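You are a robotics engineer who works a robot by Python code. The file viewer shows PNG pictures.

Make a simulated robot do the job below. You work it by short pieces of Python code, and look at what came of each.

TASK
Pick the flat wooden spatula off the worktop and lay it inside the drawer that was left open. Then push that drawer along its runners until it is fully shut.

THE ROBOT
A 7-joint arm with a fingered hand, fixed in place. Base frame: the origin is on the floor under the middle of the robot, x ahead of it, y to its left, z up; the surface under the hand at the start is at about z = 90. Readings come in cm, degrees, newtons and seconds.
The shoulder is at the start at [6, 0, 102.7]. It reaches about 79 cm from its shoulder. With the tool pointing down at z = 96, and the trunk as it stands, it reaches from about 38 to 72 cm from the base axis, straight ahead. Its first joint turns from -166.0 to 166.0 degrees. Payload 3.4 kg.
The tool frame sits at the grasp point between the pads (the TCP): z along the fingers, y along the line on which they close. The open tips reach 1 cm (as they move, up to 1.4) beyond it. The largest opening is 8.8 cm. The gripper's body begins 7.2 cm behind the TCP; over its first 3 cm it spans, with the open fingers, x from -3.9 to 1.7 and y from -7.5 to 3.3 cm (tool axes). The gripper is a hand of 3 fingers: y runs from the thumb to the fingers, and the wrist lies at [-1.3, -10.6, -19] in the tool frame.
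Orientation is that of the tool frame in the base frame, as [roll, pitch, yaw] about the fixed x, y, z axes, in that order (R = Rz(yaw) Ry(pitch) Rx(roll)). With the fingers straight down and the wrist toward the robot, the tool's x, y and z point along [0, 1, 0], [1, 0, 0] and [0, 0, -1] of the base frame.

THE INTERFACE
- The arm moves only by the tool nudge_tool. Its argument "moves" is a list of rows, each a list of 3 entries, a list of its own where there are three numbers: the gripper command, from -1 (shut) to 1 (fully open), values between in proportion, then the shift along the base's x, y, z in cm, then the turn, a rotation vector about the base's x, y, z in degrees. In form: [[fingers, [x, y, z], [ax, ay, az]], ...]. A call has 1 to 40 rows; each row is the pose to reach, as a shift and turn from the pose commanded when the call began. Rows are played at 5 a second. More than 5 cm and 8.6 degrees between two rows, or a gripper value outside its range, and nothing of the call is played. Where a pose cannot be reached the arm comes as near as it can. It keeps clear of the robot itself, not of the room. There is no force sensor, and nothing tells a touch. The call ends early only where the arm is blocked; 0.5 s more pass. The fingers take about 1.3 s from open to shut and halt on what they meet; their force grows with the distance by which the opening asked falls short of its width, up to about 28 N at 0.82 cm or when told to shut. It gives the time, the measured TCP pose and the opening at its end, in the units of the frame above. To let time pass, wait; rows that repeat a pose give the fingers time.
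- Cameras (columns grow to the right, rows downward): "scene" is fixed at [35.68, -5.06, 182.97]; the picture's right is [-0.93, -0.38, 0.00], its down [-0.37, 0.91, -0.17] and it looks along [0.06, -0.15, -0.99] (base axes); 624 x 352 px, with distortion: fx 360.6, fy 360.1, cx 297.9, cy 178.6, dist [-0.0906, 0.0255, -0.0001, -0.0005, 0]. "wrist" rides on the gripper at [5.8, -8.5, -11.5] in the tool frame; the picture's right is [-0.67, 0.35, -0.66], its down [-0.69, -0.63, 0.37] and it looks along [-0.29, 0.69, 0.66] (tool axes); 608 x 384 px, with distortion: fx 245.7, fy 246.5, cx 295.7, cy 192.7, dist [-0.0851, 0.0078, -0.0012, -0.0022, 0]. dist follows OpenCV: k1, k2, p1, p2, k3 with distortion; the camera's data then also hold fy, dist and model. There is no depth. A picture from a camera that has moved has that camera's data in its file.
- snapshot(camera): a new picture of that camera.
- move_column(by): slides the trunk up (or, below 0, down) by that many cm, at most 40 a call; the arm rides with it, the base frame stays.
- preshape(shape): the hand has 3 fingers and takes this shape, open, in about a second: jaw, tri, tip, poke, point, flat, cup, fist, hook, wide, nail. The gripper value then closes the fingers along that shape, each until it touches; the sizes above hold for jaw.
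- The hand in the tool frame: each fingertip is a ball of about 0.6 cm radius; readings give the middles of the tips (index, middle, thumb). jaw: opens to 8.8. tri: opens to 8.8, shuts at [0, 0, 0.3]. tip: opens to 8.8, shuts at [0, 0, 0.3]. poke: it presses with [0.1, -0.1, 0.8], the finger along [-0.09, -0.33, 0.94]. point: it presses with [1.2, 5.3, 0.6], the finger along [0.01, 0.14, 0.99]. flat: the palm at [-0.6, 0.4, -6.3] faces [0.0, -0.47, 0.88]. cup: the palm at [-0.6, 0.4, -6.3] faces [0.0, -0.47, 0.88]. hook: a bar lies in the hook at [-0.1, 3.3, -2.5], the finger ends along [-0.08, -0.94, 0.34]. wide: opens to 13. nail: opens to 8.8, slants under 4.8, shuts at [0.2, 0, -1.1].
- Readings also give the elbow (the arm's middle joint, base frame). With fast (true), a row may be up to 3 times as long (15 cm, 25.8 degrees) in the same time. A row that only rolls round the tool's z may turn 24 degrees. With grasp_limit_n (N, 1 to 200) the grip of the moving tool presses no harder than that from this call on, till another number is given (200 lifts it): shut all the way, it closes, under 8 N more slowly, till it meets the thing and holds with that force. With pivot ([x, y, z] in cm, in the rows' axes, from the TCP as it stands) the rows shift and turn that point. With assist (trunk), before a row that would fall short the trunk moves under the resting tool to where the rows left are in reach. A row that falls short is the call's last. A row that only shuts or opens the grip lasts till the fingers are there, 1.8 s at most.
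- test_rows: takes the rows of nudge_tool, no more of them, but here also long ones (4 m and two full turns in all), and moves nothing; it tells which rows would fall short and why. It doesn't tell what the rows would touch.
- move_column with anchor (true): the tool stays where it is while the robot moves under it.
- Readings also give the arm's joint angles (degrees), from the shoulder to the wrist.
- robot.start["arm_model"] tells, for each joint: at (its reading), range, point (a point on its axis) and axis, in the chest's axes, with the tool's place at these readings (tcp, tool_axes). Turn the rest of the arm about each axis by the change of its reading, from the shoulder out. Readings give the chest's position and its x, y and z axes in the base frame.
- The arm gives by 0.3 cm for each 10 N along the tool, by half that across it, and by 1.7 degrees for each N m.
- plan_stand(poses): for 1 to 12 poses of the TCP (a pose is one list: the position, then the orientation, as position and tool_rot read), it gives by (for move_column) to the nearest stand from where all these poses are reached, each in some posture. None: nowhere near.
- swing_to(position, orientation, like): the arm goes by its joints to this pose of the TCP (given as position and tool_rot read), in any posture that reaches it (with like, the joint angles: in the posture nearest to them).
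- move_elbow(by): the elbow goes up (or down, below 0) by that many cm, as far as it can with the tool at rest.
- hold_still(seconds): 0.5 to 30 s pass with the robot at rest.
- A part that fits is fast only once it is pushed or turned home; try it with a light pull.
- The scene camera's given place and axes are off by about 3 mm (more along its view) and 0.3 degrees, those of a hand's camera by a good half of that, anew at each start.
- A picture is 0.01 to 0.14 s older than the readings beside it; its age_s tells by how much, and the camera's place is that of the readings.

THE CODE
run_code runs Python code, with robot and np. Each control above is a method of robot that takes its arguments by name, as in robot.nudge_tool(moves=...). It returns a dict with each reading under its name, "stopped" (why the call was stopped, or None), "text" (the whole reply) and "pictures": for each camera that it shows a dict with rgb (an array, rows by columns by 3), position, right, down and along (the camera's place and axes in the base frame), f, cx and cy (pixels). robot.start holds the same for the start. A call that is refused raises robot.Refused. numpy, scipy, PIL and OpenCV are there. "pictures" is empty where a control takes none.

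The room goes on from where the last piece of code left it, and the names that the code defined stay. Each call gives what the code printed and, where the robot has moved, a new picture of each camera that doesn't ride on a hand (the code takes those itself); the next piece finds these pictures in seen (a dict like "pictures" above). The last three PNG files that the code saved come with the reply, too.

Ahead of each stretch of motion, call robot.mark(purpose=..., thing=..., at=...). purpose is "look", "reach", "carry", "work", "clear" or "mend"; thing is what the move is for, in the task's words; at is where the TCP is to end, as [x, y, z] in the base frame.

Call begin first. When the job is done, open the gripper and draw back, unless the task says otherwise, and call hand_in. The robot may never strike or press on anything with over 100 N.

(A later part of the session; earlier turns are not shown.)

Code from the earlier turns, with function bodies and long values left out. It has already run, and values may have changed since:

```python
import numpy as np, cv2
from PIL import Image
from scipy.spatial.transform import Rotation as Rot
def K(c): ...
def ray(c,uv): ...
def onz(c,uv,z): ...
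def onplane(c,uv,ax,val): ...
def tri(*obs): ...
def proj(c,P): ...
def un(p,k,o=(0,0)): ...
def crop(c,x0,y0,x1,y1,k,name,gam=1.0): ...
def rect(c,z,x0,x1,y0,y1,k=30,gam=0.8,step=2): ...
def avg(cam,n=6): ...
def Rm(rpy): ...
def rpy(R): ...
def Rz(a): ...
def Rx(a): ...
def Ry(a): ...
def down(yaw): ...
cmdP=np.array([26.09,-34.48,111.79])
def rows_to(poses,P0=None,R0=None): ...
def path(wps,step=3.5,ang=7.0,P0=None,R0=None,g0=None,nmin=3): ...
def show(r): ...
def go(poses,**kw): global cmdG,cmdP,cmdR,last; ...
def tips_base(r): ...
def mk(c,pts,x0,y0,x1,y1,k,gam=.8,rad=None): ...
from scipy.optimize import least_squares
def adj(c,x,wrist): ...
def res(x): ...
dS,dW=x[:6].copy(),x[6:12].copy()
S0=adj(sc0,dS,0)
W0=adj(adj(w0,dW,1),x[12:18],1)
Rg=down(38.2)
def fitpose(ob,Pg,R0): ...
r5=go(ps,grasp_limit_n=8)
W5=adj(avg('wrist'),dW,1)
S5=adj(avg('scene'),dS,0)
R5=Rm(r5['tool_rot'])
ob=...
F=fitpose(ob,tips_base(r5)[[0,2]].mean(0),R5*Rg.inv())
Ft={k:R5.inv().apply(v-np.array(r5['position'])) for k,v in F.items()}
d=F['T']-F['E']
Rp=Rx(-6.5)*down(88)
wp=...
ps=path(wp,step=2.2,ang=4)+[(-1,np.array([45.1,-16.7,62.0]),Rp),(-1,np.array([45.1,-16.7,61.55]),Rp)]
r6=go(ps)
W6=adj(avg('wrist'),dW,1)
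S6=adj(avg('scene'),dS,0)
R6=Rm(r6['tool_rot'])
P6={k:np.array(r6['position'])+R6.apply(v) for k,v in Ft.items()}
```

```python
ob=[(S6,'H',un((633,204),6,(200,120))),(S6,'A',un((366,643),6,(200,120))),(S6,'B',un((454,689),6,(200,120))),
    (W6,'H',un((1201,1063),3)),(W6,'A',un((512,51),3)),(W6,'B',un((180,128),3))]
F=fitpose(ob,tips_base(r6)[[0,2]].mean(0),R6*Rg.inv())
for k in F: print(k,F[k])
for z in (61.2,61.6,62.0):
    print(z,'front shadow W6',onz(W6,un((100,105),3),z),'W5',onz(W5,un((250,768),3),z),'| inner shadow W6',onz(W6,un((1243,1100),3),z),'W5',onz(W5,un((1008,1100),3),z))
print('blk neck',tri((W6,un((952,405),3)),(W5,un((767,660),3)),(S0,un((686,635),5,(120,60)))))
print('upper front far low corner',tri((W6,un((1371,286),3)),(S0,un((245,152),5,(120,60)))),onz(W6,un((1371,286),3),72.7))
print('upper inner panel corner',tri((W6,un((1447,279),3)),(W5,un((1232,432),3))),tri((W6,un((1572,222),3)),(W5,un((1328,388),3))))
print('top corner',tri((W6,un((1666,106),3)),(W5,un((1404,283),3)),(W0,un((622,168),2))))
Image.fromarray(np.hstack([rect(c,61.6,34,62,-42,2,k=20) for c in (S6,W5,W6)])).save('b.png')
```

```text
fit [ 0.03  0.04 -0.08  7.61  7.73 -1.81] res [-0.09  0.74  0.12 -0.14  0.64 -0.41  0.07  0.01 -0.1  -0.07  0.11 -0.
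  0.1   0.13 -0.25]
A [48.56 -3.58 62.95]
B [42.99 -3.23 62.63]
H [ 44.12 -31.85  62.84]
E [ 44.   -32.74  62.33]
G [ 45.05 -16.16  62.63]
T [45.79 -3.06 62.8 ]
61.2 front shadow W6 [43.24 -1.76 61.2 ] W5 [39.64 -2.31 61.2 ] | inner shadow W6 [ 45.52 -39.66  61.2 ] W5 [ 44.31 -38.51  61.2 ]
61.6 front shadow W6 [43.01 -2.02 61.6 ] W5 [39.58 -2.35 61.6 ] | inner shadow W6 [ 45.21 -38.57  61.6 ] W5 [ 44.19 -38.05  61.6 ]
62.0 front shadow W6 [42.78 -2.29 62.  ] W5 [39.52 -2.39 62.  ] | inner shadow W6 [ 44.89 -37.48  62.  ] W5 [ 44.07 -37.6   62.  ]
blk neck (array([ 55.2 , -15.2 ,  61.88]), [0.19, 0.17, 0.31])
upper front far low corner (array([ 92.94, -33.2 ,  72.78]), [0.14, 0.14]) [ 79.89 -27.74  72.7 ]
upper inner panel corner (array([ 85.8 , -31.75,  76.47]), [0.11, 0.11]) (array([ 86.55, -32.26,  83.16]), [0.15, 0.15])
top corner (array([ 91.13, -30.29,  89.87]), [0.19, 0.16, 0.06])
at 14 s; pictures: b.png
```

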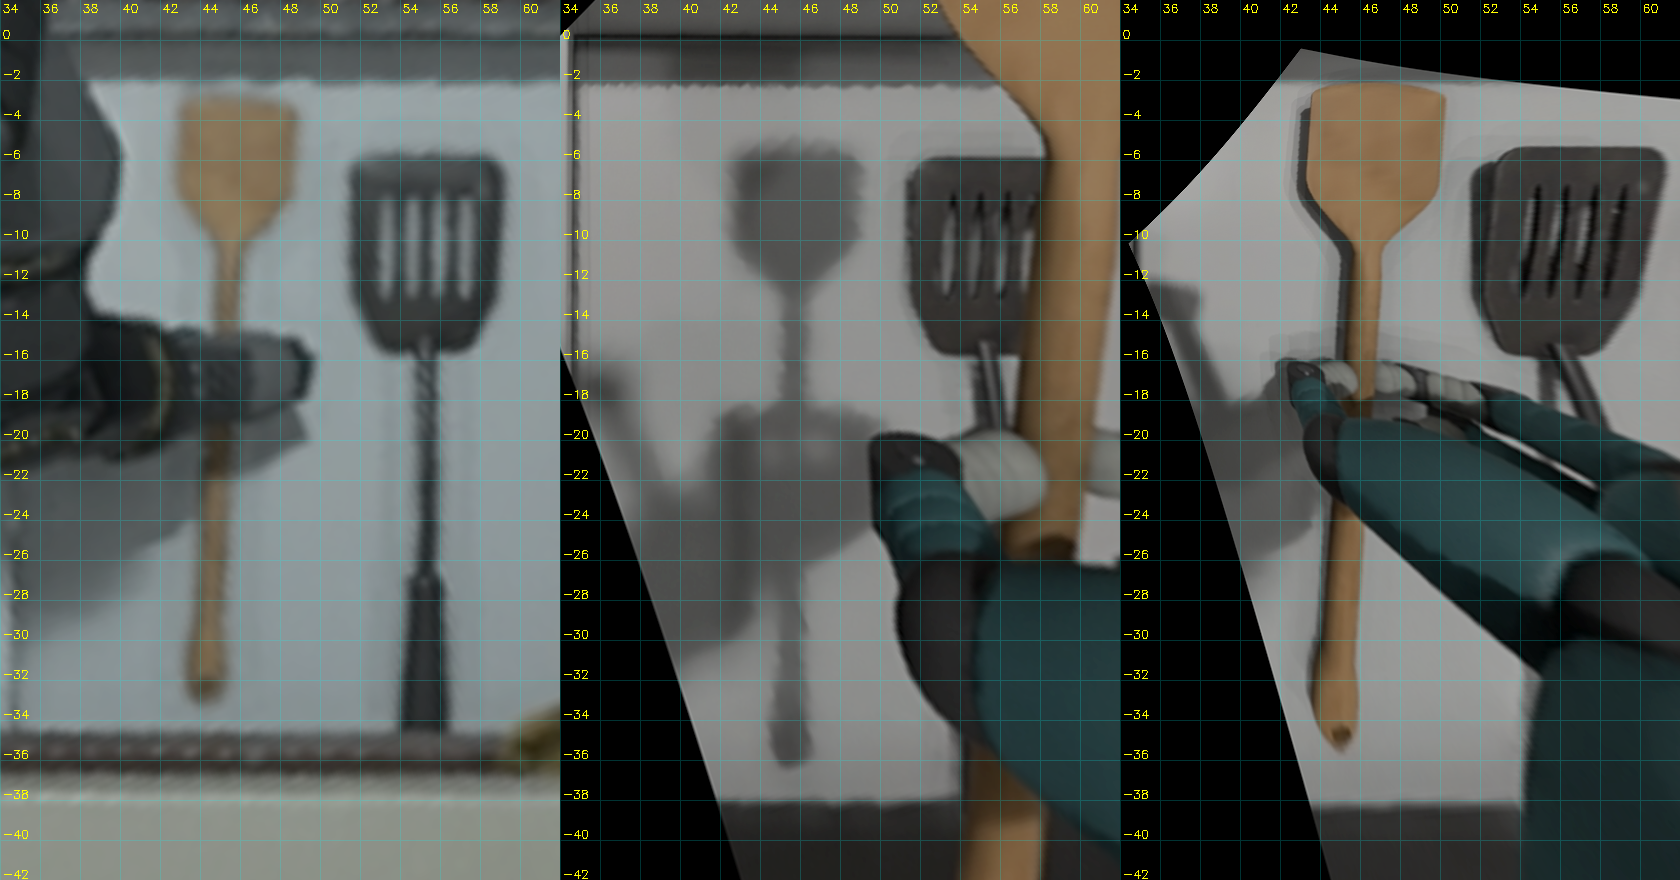

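```python
print('front low near corner',onplane(W0,un((25,722),5,(0,20)),1,1.3))
print('handle', [onz(S0,un(p,5,(120,60)),65.5) for p in ((432,853),(552,903),(490,905))])
am=robot.start['arm_model']
def fk(q,chest=np.array([0,0,102.6])):
    T=np.eye(4);P=[]
    for a,a0,p,ax_ in zip(q,am['at'],am['point'],am['axis']):
        P.append(T[:3,:3]@p+T[:3,3]+chest)
        Rj=Rot.from_rotvec(np.array(ax_)/np.linalg.norm(ax_)*np.radians(a-a0)).as_matrix();Tj=np.eye(4);Tj[:3,:3]=Rj;Tj[:3,3]=p-Rj@p;T=T@Tj
    return T[:3,:3]@am['tcp']+T[:3,3]+chest,Rot.from_matrix(T[:3,:3]@np.array(am['tool_axes']).T),P
q=np.array(r6['joint angles']);print(fk(q)[0],rpy(fk(q)[1]))
rng=np.array(am['range'])
def ik(p,R,q0):
    def f(q):
        a,b,_=fk(q);return np.r_[(a-p)*3,(b*R.inv()).as_rotvec(degrees=True),(q-q0)*.03,np.maximum(0,q-rng[:,1]+12)*.1,np.maximum(0,rng[:,0]+12-q)*.1]
    return least_squares(f,q0).x
def outpath(Rq,xq=49.0):
    rv=(Rq*Rp.inv()).as_rotvec();Ri=lambda s:Rot.from_rotvec(rv*s)*Rp
    return path([(-0.4,[45.1,-16.4,65.0],Rp),(-0.5,[45.6,-12.5,73.0],Ri(.15)),(-1,[47,-3,77.5],Ri(.45)),(-1,[48.2,5.5,76.0],Ri(.75)),(-1,[xq,8.0,70.5],Ri(.95)),(-1,[xq,5.5,65.5],Rq)],step=3.5,ang=7,g0=-0.4)
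for nm,Rq in [('t55',Rx(-55)*down(90)),('t55y60',Rx(-55)*down(60)),('t55y40',Rx(-55)*down(40))]:
    ps=outpath(Rq);push=[(-1,[49,y,65.5],Rq) for y in np.linspace(1,-32.5,8)]
    print(nm,len(ps),robot.test_rows(moves=rows_to(ps+push))['text'])
    qq=q.copy()
    for i,(g,p,R) in enumerate(ps+push):
        qq=ik(np.array(p),R,qq)
        if i%3==0 or i==len(ps+push)-1: print(np.array(p),qq.round(0),fk(qq)[2][3].round(0),fk(qq)[2][5].round(0))
```

```text
front low near corner [30.6   1.3  59.09]
handle [array([64.32,  4.22, 65.5 ]), array([55.78,  4.18, 65.5 ]), array([59.46,  5.83, 65.5 ])]
[ 45.25 -16.59  61.48] [179.81   6.58  88.03]
t55 15 every row is in reach
fingertips at the last pose, as now bent (base frame): [[49.8, -31.3, 65.9], [48.9, -28.8, 68.9], [47.9, -31.3, 66.0]]
[ 45.1  -16.63  63.03] [  -0.   67.  -27.  111.  148.   41. -150.] [ 31.  -2. 110.] [ 34. -15.  82.]
[ 45.46 -13.55  71.75] [ -13.   49.  -33.  124.  151.   31. -153.] [ 27.   3. 118.] [ 35. -11.  91.]
[46.63 -5.51 77.11] [ -59.   54.  -57.  129.  154.   16. -132.] [ 20.  17. 116.] [36.  1. 95.]
[47.95  4.16 76.52] [ -76.   65.  -54.  115.  152.  -12. -119.] [ 15.  23. 112.] [37. 15. 92.]
[49.    7.63 68.61] [ -73.   85.  -45.   92.  152.  -31. -114.] [ 16.  24. 103.] [38. 22. 81.]
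[49.   1.  65.5] [ -71.   94.  -47.   94.  151.  -22. -108.] [17. 24. 99.] [38. 16. 77.]
[ 49.   -13.36  65.5 ] [ -66.  110.  -57.  103.  153.    3. -101.] [18. 21. 92.] [38.  1. 77.]
[ 49.   -27.71  65.5 ] [ -47.  127.  -70.   97.  166.   21. -108.] [22. 12. 86.] [ 39. -13.  78.]
[ 49.  -32.5  65.5] [ -35.  128.  -74.   92.  172.   24. -116.] [24.  9. 86.] [ 39. -18.  78.]
t55y60 15 every row is in reach
fingertips at the last pose, as now bent (base frame): [[49.9, -31.6, 66.2], [48.6, -28.7, 68.8], [48.2, -30.9, 65.5]]
[ 45.1  -16.63  63.05] [  -0.   67.  -27.  111.  148.   41. -150.] [ 31.  -2. 110.] [ 34. -15.  82.]
[ 45.47 -13.48  71.84] [ -19.   51.  -38.  126.  155.   34. -149.] [ 28.   5. 117.] [ 34. -10.  90.]
[46.66 -5.31 77.16] [ -70.   67.  -63.  130.  154.   16. -109.] [ 17.  22. 111.] [35.  3. 93.]
[47.99  4.41 76.44] [-80.  74. -54. 110. 152. -25. -95.] [ 13.  25. 108.] [37. 18. 89.]
[49.    7.64 68.64] [-70.  93. -43.  77. 152. -55. -89.] [17. 24. 99.] [39. 25. 77.]
[49.   1.  65.5] [-67. 100. -44.  80. 151. -48. -83.] [18. 22. 96.] [39. 19. 73.]
[ 49.   -13.36  65.5 ] [-61. 108. -51.  92. 143. -26. -69.] [20. 20. 92.] [39.  5. 73.]
[ 49.   -27.71  65.5 ] [-36. 110. -53.  89.  91. -24. -27.] [27. 12. 92.] [ 39. -10.  73.]
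[ 49.  -32.5  65.5] [-25. 108. -53.  85.  76. -28. -20.] [29.  8. 93.] [ 39. -15.  73.]
t55y40 15 every row is in reach
fingertips at the last pose, as now bent (base frame): [[49.8, -31.7, 66.4], [48.5, -28.6, 68.6], [48.6, -30.8, 65.3]]
[ 45.1  -16.63  63.1 ] [  -0.   67.  -27.  111.  148.   41. -150.] [ 31.  -2. 110.] [ 34. -15.  82.]
[ 45.5  -13.23  72.17] [ -25.   54.  -42.  127.  157.   35. -144.] [ 27.   7. 116.] [34. -9. 90.]
[46.77 -4.54 77.33] [-76.  74. -63. 129. 153.  10. -93.] [ 15.  24. 108.] [35.  6. 92.]
[48.04  4.68 76.35] [-79.  77. -52. 104. 153. -37. -81.] [ 13.  25. 106.] [37. 21. 87.]
[49.    7.66 68.81] [-64.  99. -41.  62. 152. -73. -75.] [19. 22. 96.] [41. 27. 74.]
[49.   1.  65.5] [-60. 104. -42.  65. 151. -67. -69.] [20. 20. 94.] [41. 21. 70.]
[ 49.   -13.36  65.5 ] [-53. 107. -47.  81. 144. -46. -59.] [22. 18. 93.] [41.  6. 70.]
[ 49.   -27.71  65.5 ] [-32. 109. -49.  80. 116. -38. -38.] [28. 10. 92.] [41. -8. 70.]
[ 49.  -32.5  65.5] [-22. 109. -49.  76. 104. -38. -33.] [29.  6. 92.] [ 41. -13.  70.]
at 14 s; pictures: scene
```

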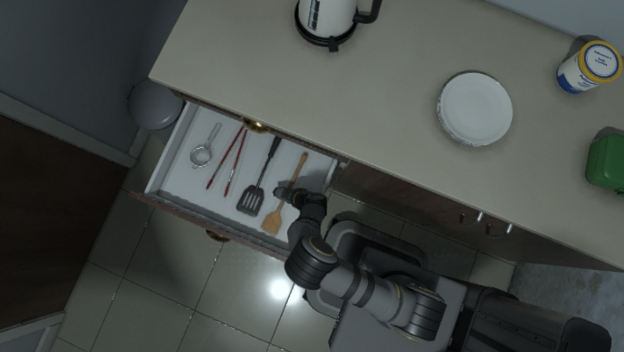

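```python
def ik2(p,R,q0,q3=0):
    def f(q):
        a,b,_=fk(q);return np.r_[(a-p)*3,(b*R.inv()).as_rotvec(degrees=True),(q-q0)*.001,(q[2]-q3)*.2]
    return least_squares(f,q0).x
for t,yw in ((55,90),(55,60),(55,45),(45,60),(45,45),(45,30),(35,45)):
    Rq=Rx(-t)*down(yw)
    for q3 in (0,-20):
        a=ik2(np.array([49,6,65.5]),Rq,np.array([-30,70,0,90,90,-60,-60.]),q3);b=ik2(np.array([49,-32.5,65.5]),Rq,np.array([20,70,0,90,90,-60,-60.]),q3)
        print(t,yw,q3,a.round(0),b.round(0))
```

```text
55 90 0 [-33.  75.   0.  88.  89. -61. -87.] [ 29.  74.  -0.  92.  22. -49. -73.]
55 90 -20 [-51.  78. -20.  88. 109. -46. -90.] [ 10.  77. -20.  92.  26. -43. -53.]
55 60 0 [-36.  87.   0.  71.  98. -80. -69.] [ 24.  83.  -0.  85.  36. -68. -54.]
55 60 -20 [-51.  90. -20.  71. 120. -67. -73.] [  5.  86. -20.  85.  51. -57. -41.]
55 45 0 [-36.  95.   0.  58. 103. -89. -62.] [ 21.  88.  -0.  78.  46. -74. -46.]
55 45 -20 [-49.  97. -20.  58. 125. -79. -67.] [  3.  91. -20.  78.  64. -61. -36.]
45 60 0 [-34.  79.   0.  81.  97. -71. -62.] [ 26.  77.  -0.  90.  34. -58. -49.]
45 60 -20 [-51.  82. -20.  81. 119. -57. -67.] [  7.  80. -20.  90.  43. -48. -33.]
45 45 0 [-35.  86.   0.  70. 104. -80. -56.] [ 23.  81.  -0.  85.  45. -64. -42.]
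45 45 -20 [-50.  88. -20.  70. 127. -68. -61.] [  5.  84. -20.  85.  59. -52. -31.]
45 30 0 [-35.  93.   0.  57. 110. -89. -50.] [ 20.  85.  -0.  78.  57. -69. -36.]
45 30 -20 [-47.  95. -20.  57. 133. -80. -56.] [  3.  88. -20.  78.  74. -55. -29.]
35 45 0 [-33.  78.   0.  80. 104. -70. -50.] [ 25.  75.  -0.  88.  43. -53. -39.]
35 45 -20 [-49.  81. -20.  80. 126. -57. -57.] [  7.  78. -20.  88.  52. -42. -25.]
at 14 s; pictures: none, as the robot has not moved
```

```python
Rq=Rx(-55)*down(90)
def ikw(p,q5,q6,q7,q3,q0):
    def f(v): return fk(np.array([v[0],v[1],q3,v[2],q5,q6,q7]))[0]-p
    v=least_squares(f,q0[[0,1,3]]).x;return np.array([v[0],v[1],q3,v[2],q5,q6,q7])
qd=ik2(np.array([49,5.0,65.5]),Rq,np.array([-30,70,0,90,90,-60,-60.]),-8);print(qd)
qa=ik2(np.array([45.1,-16.4,65.5]),Rp,q,-22);print(qa)
keys=[([45.8,-13,73.5],145,19,-152,-14),([47,-4,77.8],130,-7,-133,-10),([48.2,5.0,76.3],112,-33,-111,-8),([49,7.5,70.5],101,-48,-96,-8)]
wp=[(-0.4,[45.1,-16.4,65.5],Rp)];qq=qa
for (p,a,b,c,d),g in zip(keys,(-.45,-1,-1,-1)):
    qq=ikw(np.array(p),a,b,c,d,qq);R=fk(qq)[1];print(p,qq.round(0),rpy(R),R.apply([0,0,1]));wp.append((g,p,R))
wp.append((-1,[49,5.0,65.5],Rq))
ps=path(wp,step=3.5,ang=7,g0=-0.4)
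qq=q.copy()
for g,p,R in ps:
    qq=ik(np.array(p),R,qq)
    print(round(g,2),p,rpy(R).round(0),'cam',(p+R.apply([5.8,-8.5,-11.5])).round(1),'thumb',(p+R.apply([0,-4,-2])).round(1),qq.round(0))
push=[(-1,[49,y,65.5],Rq) for y in np.linspace(1,-32.5,8)]
print(robot.test_rows(moves=rows_to(ps+push))['text'])
```

```text
[-38.74  74.89  -8.    89.42  94.69 -54.83 -85.49]
[   5.4    59.46  -22.    114.32  147.26   36.42 -156.47]
[45.8, -13, 73.5] [   8.   39.  -14.  123.  145.   19. -152.] [-177.5     3.03   81.79] [-0.05 -0.05 -1.  ]
[47, -4, 77.8] [  -7.   30.  -10.  120.  130.   -7. -133.] [-168.4    11.04   88.89] [-0.2  -0.18 -0.96]
[48.2, 5.0, 76.3] [ -29.   41.   -8.  109.  112.  -33. -111.] [-165.32   32.55   98.25] [-0.18 -0.55 -0.82]
[49, 7.5, 70.5] [-39.  61.  -8.  97. 101. -48. -96.] [-171.3    48.83   97.96] [-0.05 -0.76 -0.65]
-0.4 [ 45.1  -16.64  63.09] [180.   6.  88.] cam [36.8 -9.3 73.8] thumb [ 41.1 -16.3  65.1] [  -0.   67.  -27.  111.  148.   41. -150.]
-0.4 [ 45.1  -16.33  65.98] [180.   6.  88.] cam [36.8 -9.  76.7] thumb [ 41.1 -16.   68. ] [  -1.   61.  -28.  115.  145.   39. -149.]
-0.41 [ 45.29 -15.42  69.27] [-180.    5.   86.] cam [37.4 -8.  80.3] thumb [ 41.3 -14.9  71.3] [  -2.   53.  -28.  119.  142.   34. -145.]
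-0.43 [ 45.62 -13.9   72.31] [-178.    3.   82.] cam [38.4 -6.4 83.7] thumb [ 41.7 -13.3  74.4] [  -2.   45.  -26.  122.  139.   27. -140.]
-0.52 [ 46.02 -11.57  74.75] [-176.    4.   82.] cam [39.3 -4.1 86.4] thumb [ 42.2 -10.9  77. ] [  -3.   38.  -23.  123.  135.   18. -137.]
-0.75 [46.41 -8.66 76.49] [-172.    6.   85.] cam [40.2 -1.  88.3] thumb [42.7 -8.1 79. ] [  -3.   32.  -16.  123.  131.    6. -135.]
-0.96 [46.81 -5.46 77.63] [-169.    9.   88.] cam [41.   2.6 89.4] thumb [43.3 -4.9 80.3] [  -4.   30.  -10.  121.  132.   -4. -136.]
-1.0 [47.24 -2.08 77.73] [-168.   14.   91.] cam [41.2  6.6 89. ] thumb [43.7 -1.4 80.4] [ -16.   31.  -15.  119.  130.   -9. -130.]
-1.0 [47.59  0.9  77.41] [-167.   20.   94.] cam [41.2 10.5 87.7] thumb [44.1  1.7 80.1] [ -28.   35.  -20.  117.  126.  -14. -123.]
-1.0 [47.9   3.29 76.92] [-166.   26.   96.] cam [41.2 13.7 86.1] thumb [44.4  4.2 79.5] [ -36.   39.  -21.  113.  124.  -21. -119.]
-1.0 [48.23  5.12 76.23] [-165.   33.   98.] cam [41.2 16.3 84.2] thumb [44.7  6.2 78.7] [ -41.   44.  -21.  109.  123.  -28. -117.]
-1.0 [48.62  6.43 74.55] [-166.   40.   99.] cam [41.1 18.3 81. ] thumb [45.   7.7 76.8] [ -46.   51.  -22.  104.  121.  -32. -112.]
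-1.0 [48.93  7.33 72.03] [-169.   46.   99.] cam [40.8 19.5 76.8] thumb [45.1  8.7 73.9] [ -51.   60.  -24.   99.  118.  -36. -105.]
-1.0 [49.    7.09 68.82] [-174.   51.   96.] cam [40.4 19.5 72. ] thumb [45.1  8.6 70.3] [-55.  70. -25.  94. 116. -39. -98.]
-1.0 [49.    5.7  66.47] [-178.   54.   92.] cam [40.4 18.4 68.7] thumb [45.   7.3 67.7] [-55.  77. -26.  91. 116. -40. -93.]
-1.0 [49.   5.  65.5] [180.  55.  90.] cam [40.5 17.7 67.3] thumb [45.   6.6 66.6] [-56.  80. -27.  89. 116. -41. -91.]
every row is in reach
fingertips at the last pose, as now bent (base frame): [[49.8, -31.3, 65.9], [48.9, -28.8, 68.9], [47.9, -31.3, 66.0]]
at 14 s; pictures: scene
```

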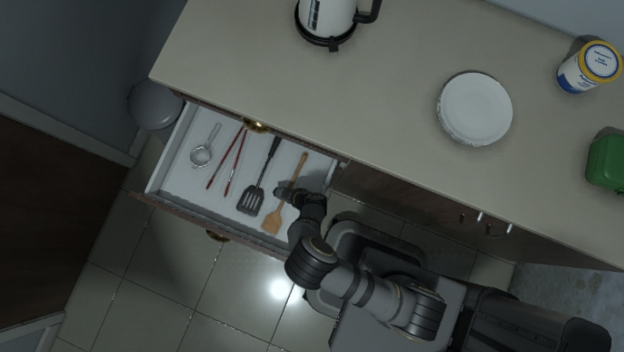

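```python
robot.mark(purpose='clear',thing='flat wooden spatula',at=[45.6,-13.9,72.3])
rest=ps[4:]
r7=go([(-0.4,cmdP.copy(),Rp)]+ps[:4])
W7=adj(avg('wrist'),dW,1);S7=adj(avg('scene'),dS,0)
Image.fromarray(mk(W7,[],0,0,608,384,2,gam=.7)).save('a.png')
Image.fromarray(mk(S7,[],200,120,400,290,5,gam=.7)).save('b.png')
```

```text
{'t': 16.5, 'position': [45.52, -13.73, 72.34], 'tool_rot': [-178.2, 3.3, 82.2], 'opening': 2.53, 'fingertips': [[0.2, 1.88, -0.97], [-0.74, -0.27, -4.09], [0.24, -1.96, -1.1]], 'joint angles': [-3.5, 45.0, -26.9, 121.8, 138.6, 26.6, -139.6], 'elbow': [26.77, -0.17, 118.92], 'chest position': [-0.12, 0.1, 102.79], 'stopped': None}
at 17 s; pictures: scene, a.png, b.png
```

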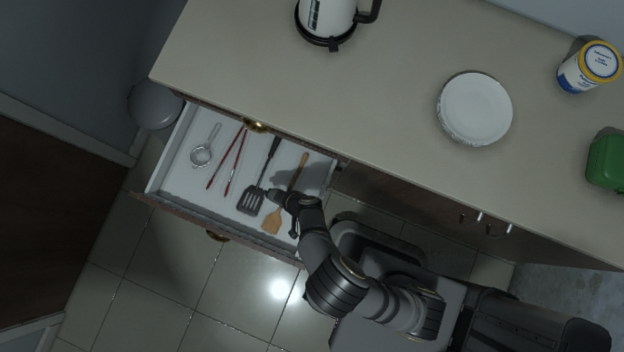

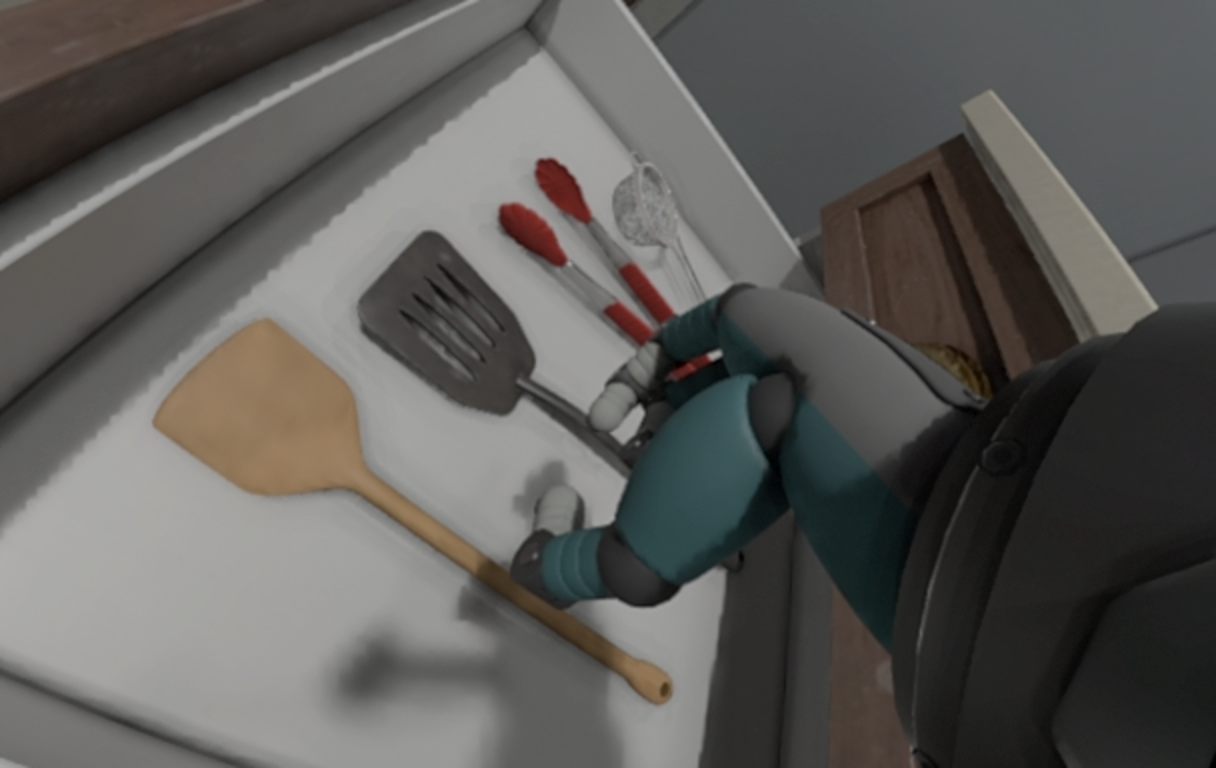

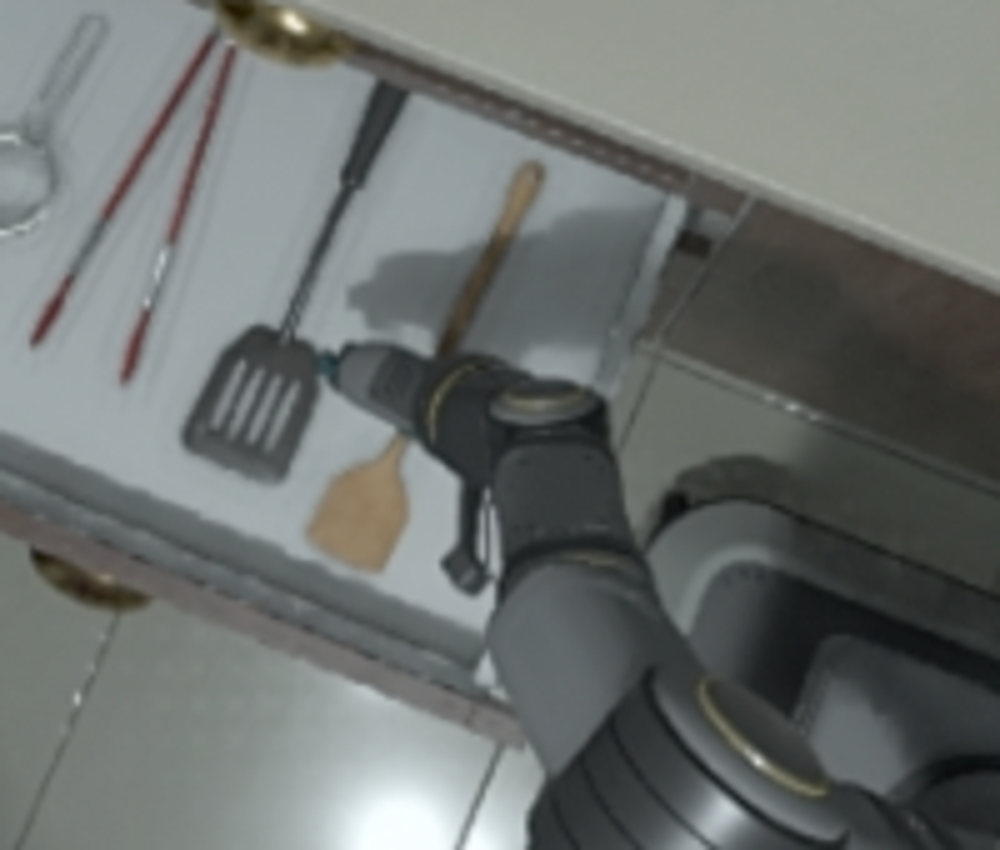

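```python
robot.mark(purpose='reach',thing='open drawer',at=[49,5.0,65.5])
r8=go(rest,grasp_limit_n=200)
W8=adj(avg('wrist'),dW,1);S8=adj(avg('scene'),dS,0)
print(tips_base(r8))
Image.fromarray(mk(W8,[],0,0,608,384,3,gam=.6)).save('a.png')
Image.fromarray(mk(S8,[],120,80,400,310,5,gam=.7)).save('b.png')
```

```text
{'t': 19.5, 'position': [49.07, 5.16, 65.47], 'tool_rot': [180.0, 55.1, 90.1], 'opening': 0.0, 'fingertips': [[0.36, 0.18, -1.09], [-0.72, -0.32, -4.79], [0.18, -0.48, -1.11]], 'joint angles': [-50.8, 78.1, -21.3, 89.1, 108.9, -44.8, -88.6], 'elbow': [23.5, 19.45, 105.05], 'chest position': [-0.14, 0.08, 102.6], 'stopped': None}
[[49.25  6.26 65.8 ]
 [48.74  8.68 68.8 ]
 [48.59  6.17 65.96]]
at 21 s; pictures: scene, a.png, b.png
```

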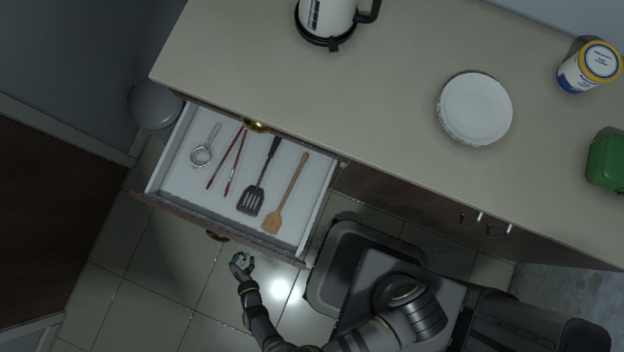

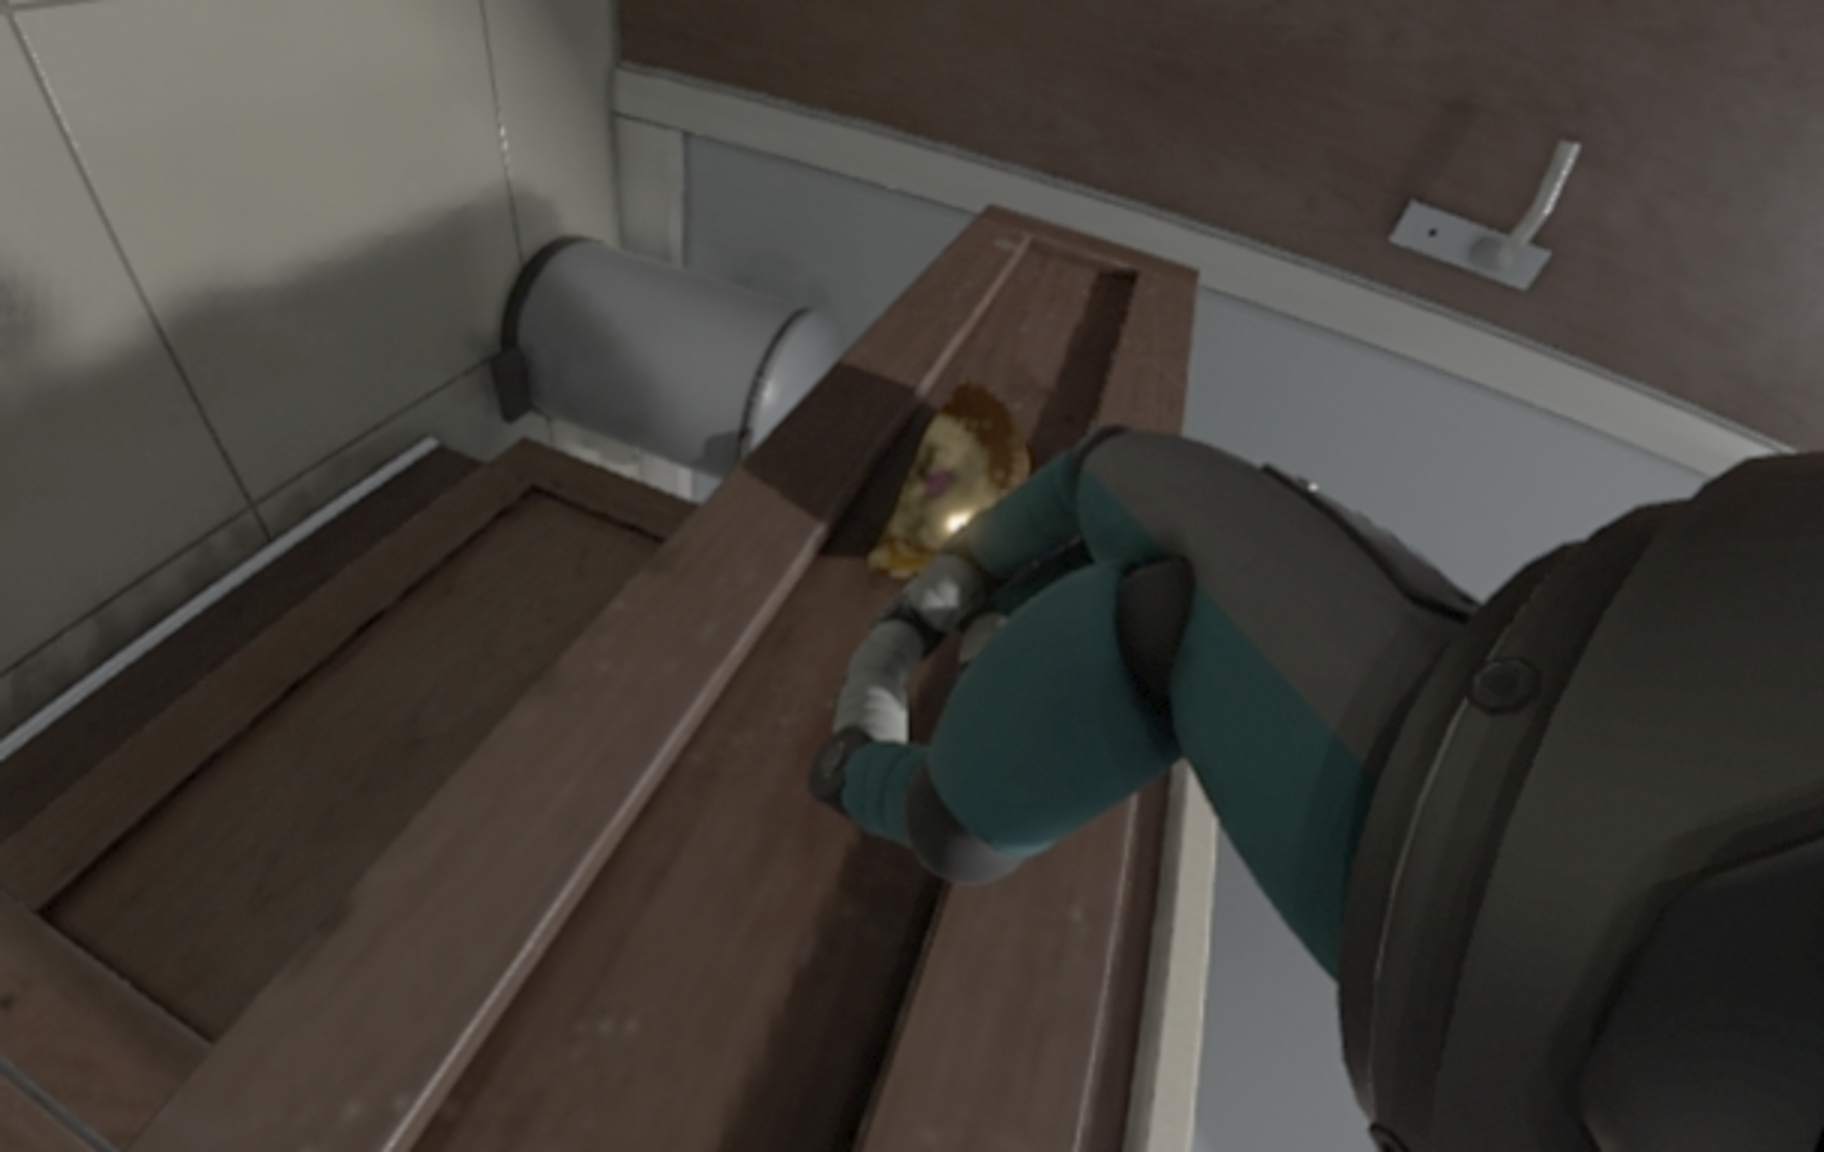

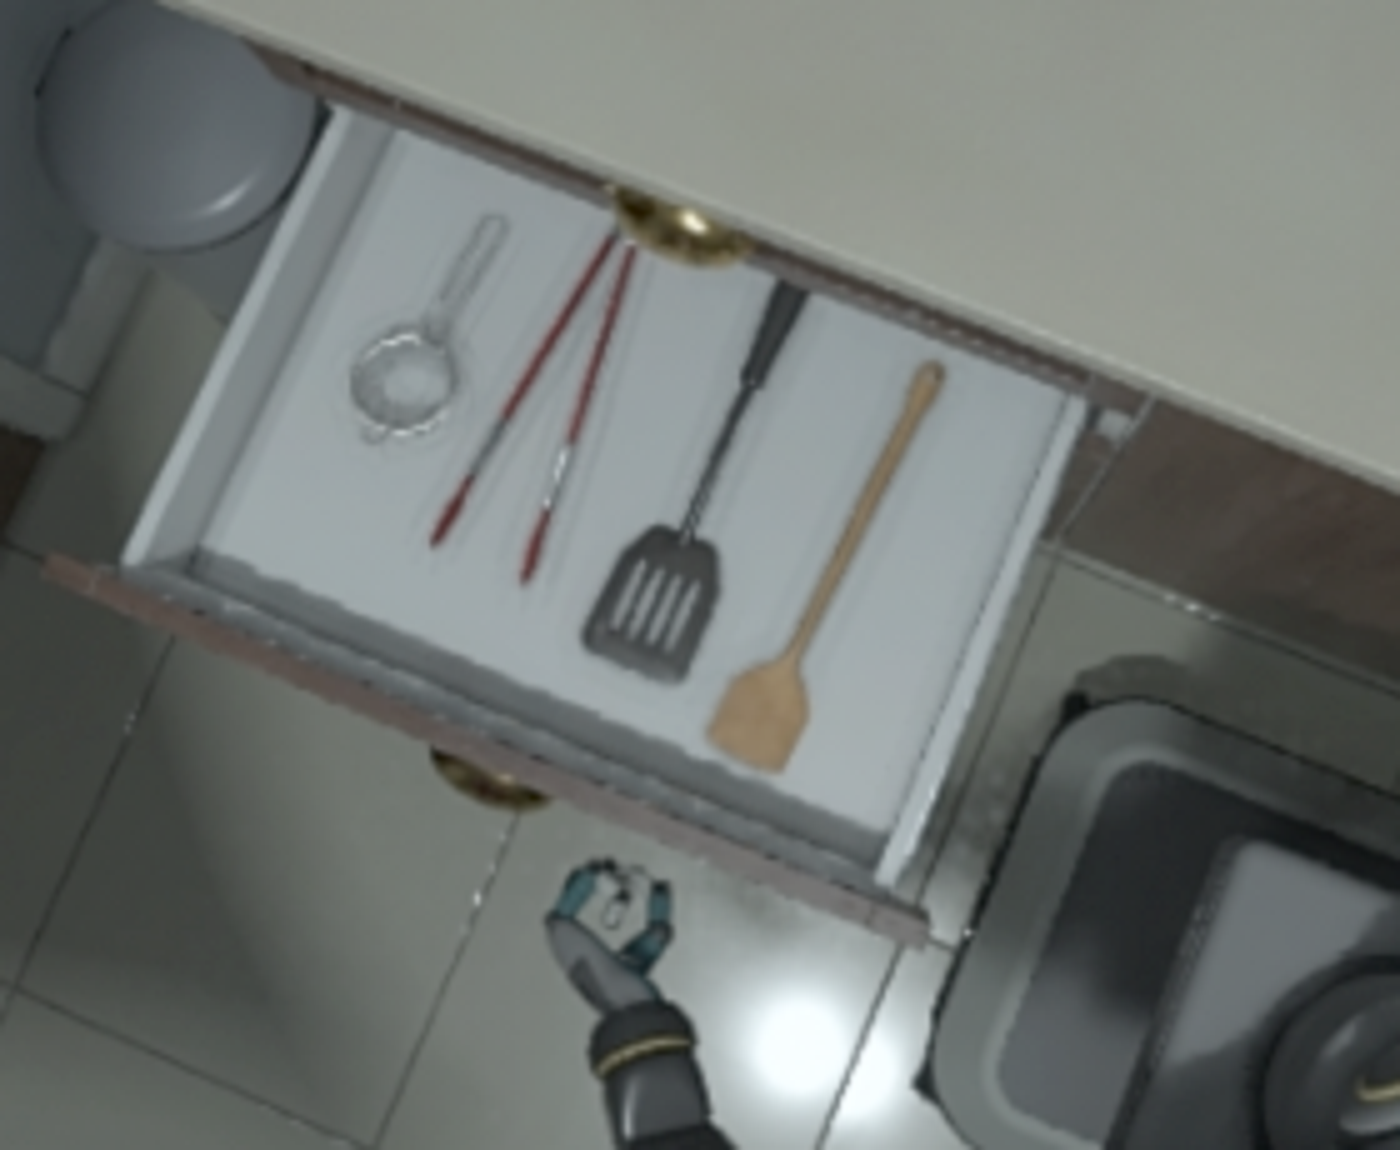

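```python
for nm,p in dict(low_edge=(400,830),low_rail_in=(690,715),low_rail_in2=(520,970),top_rail_in=(905,1030),top_edge=(1100,1010),far_low=(988,205),far_top=(1197,271)).items():
    print(nm,onplane(W8,un(p,3),1,3.1))
zr=onplane(W8,un((520,970),3),1,3.1)[2]
print('recess foot',onz(W8,un((535,985),3),zr), onz(W8,un((705,722),3),zr))
print('far top corner',tri((W8,un((1197,271),3)),(W5,un((888,53),3)),(W0,un((1017,95),5,(0,20)))))
print('upper front',tri((W7,un((821,209),2)),(W6,un((1371,286),3)),(S0,un((262,165),5,(120,60)))))
print('upper inner',tri((W7,un((857,209),2)),(W6,un((1447,279),3)),(W5,un((1232,432),3))))
print('upper lower edge W7',[onz(W7,un(p,2),72.7) for p in ((832,600),(828,750))])
crop(W8,100,260,400,384,5,'a.png',.55)
def rectY(c,y,x0,x1,z0,z1,k=25,gam=.55):
    c2=dict(c);sw=lambda v:np.array([v[0],v[2],v[1]])
    for a in('position','right','down','along'): c2[a]=sw(c[a])
    return rect(c2,y,x0,x1,z0,z1,k=k,gam=gam)
Image.fromarray(rectY(W8,3.1,36,92,54,78,k=28)).save('b.png')
```

```text
low_edge [43.44  3.1  58.15]
low_rail_in [48.48  3.1  61.85]
low_rail_in2 [42.3   3.1  61.95]
top_rail_in [44.21  3.1  68.81]
top_edge [45.98  3.1  72.32]
far_low [89.38  3.1  58.45]
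far_top [89.31  3.1  72.18]
recess foot [42.35  1.93 61.95] [48.95  2.22 61.95]
far top corner (array([90.06,  2.92, 72.31]), [0.07, 0.08, 0.01])
upper front (array([ 91.54, -32.76,  72.57]), [0.26, 0.21, 0.1])
upper inner (array([ 85.68, -31.71,  76.43]), [0.1, 0.11, 0.14])
upper lower edge W7 [array([ 48.89, -31.83,  72.7 ]), array([ 41.9 , -31.76,  72.7 ])]
at 21 s; pictures: a.png, b.png
```

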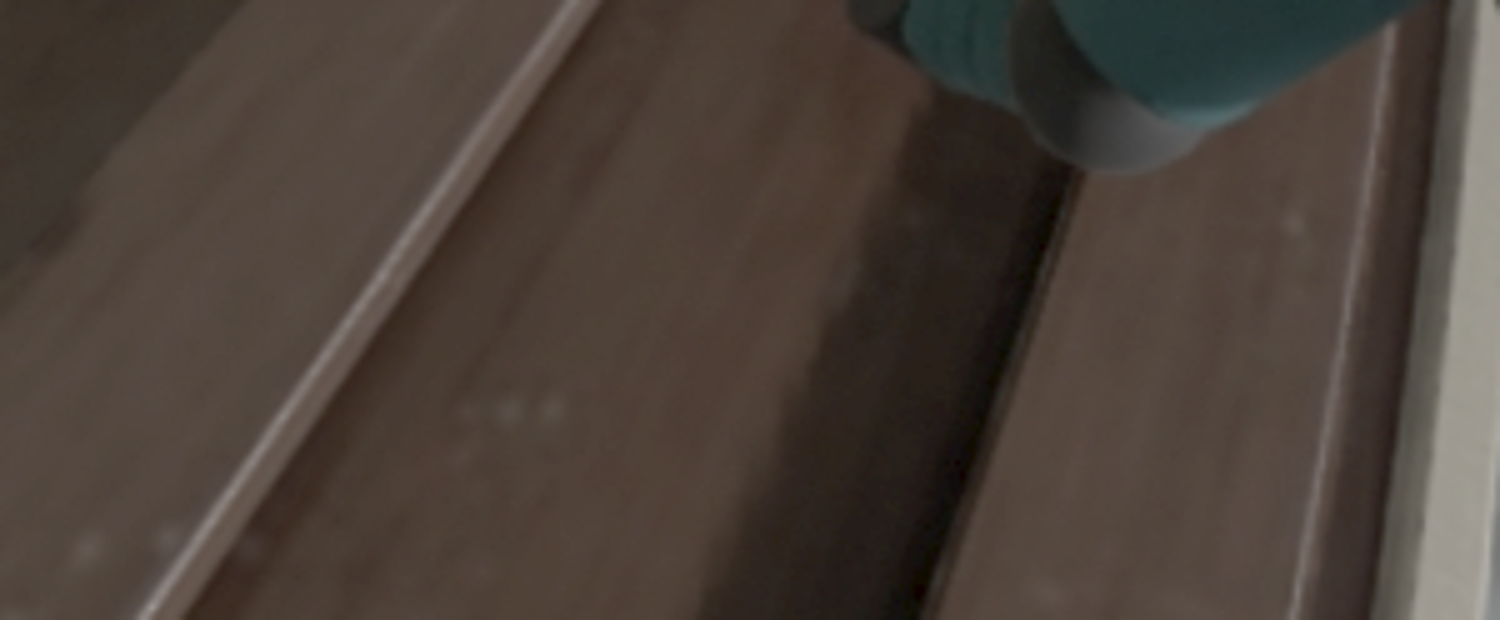

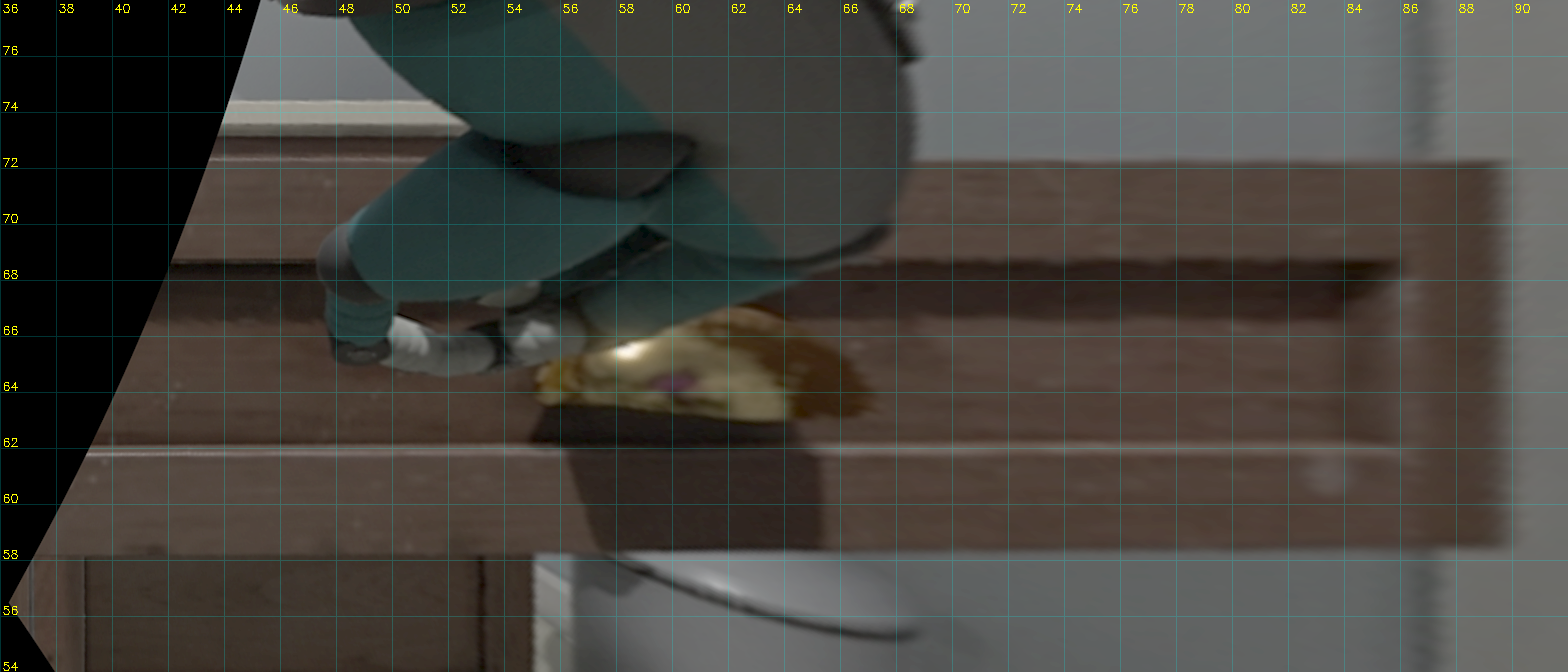

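```python
robot.mark(purpose='work',thing='open drawer',at=[49,-33.0,65.5])
st=[1.2,1.1,1.0,1.2,1.6,2.0]+[2.3]*10+[1.9,1.5,1.1,.7]
ys=5.0-np.cumsum(st);print(ys)
r9=go([(-1,[49,float(y),65.5],Rq) for y in ys])
W9=adj(avg('wrist'),dW,1);S9=adj(avg('scene'),dS,0)
print(tips_base(r9))
Image.fromarray(mk(W9,[],0,0,608,384,3,gam=.6)).save('a.png')
Image.fromarray(mk(S9,[],150,70,370,220,7,gam=.7)).save('b.png')
```

```text
[  3.8   2.7   1.7   0.5  -1.1  -3.1  -5.4  -7.7 -10.  -12.3 -14.6 -16.9
 -19.2 -21.5 -23.8 -26.1 -28.  -29.5 -30.6 -31.3]
{'t': 25.0, 'position': [48.98, -31.02, 65.27], 'tool_rot': [-179.8, 55.0, 90.2], 'opening': 0.0, 'fingertips': [[0.36, 0.18, -1.09], [-0.65, -0.13, -4.87], [0.18, -0.48, -1.11]], 'joint angles': [-13.8, 90.9, -43.1, 92.6, 28.6, -32.8, -22.8], 'elbow': [31.87, 4.08, 100.2], 'chest position': [0.04, -0.06, 103.01], 'stopped': None}
[[ 49.16 -29.92  65.6 ]
 [ 48.85 -27.4   68.6 ]
 [ 48.5  -30.01  65.76]]
at 26 s; pictures: scene, a.png, b.png
```

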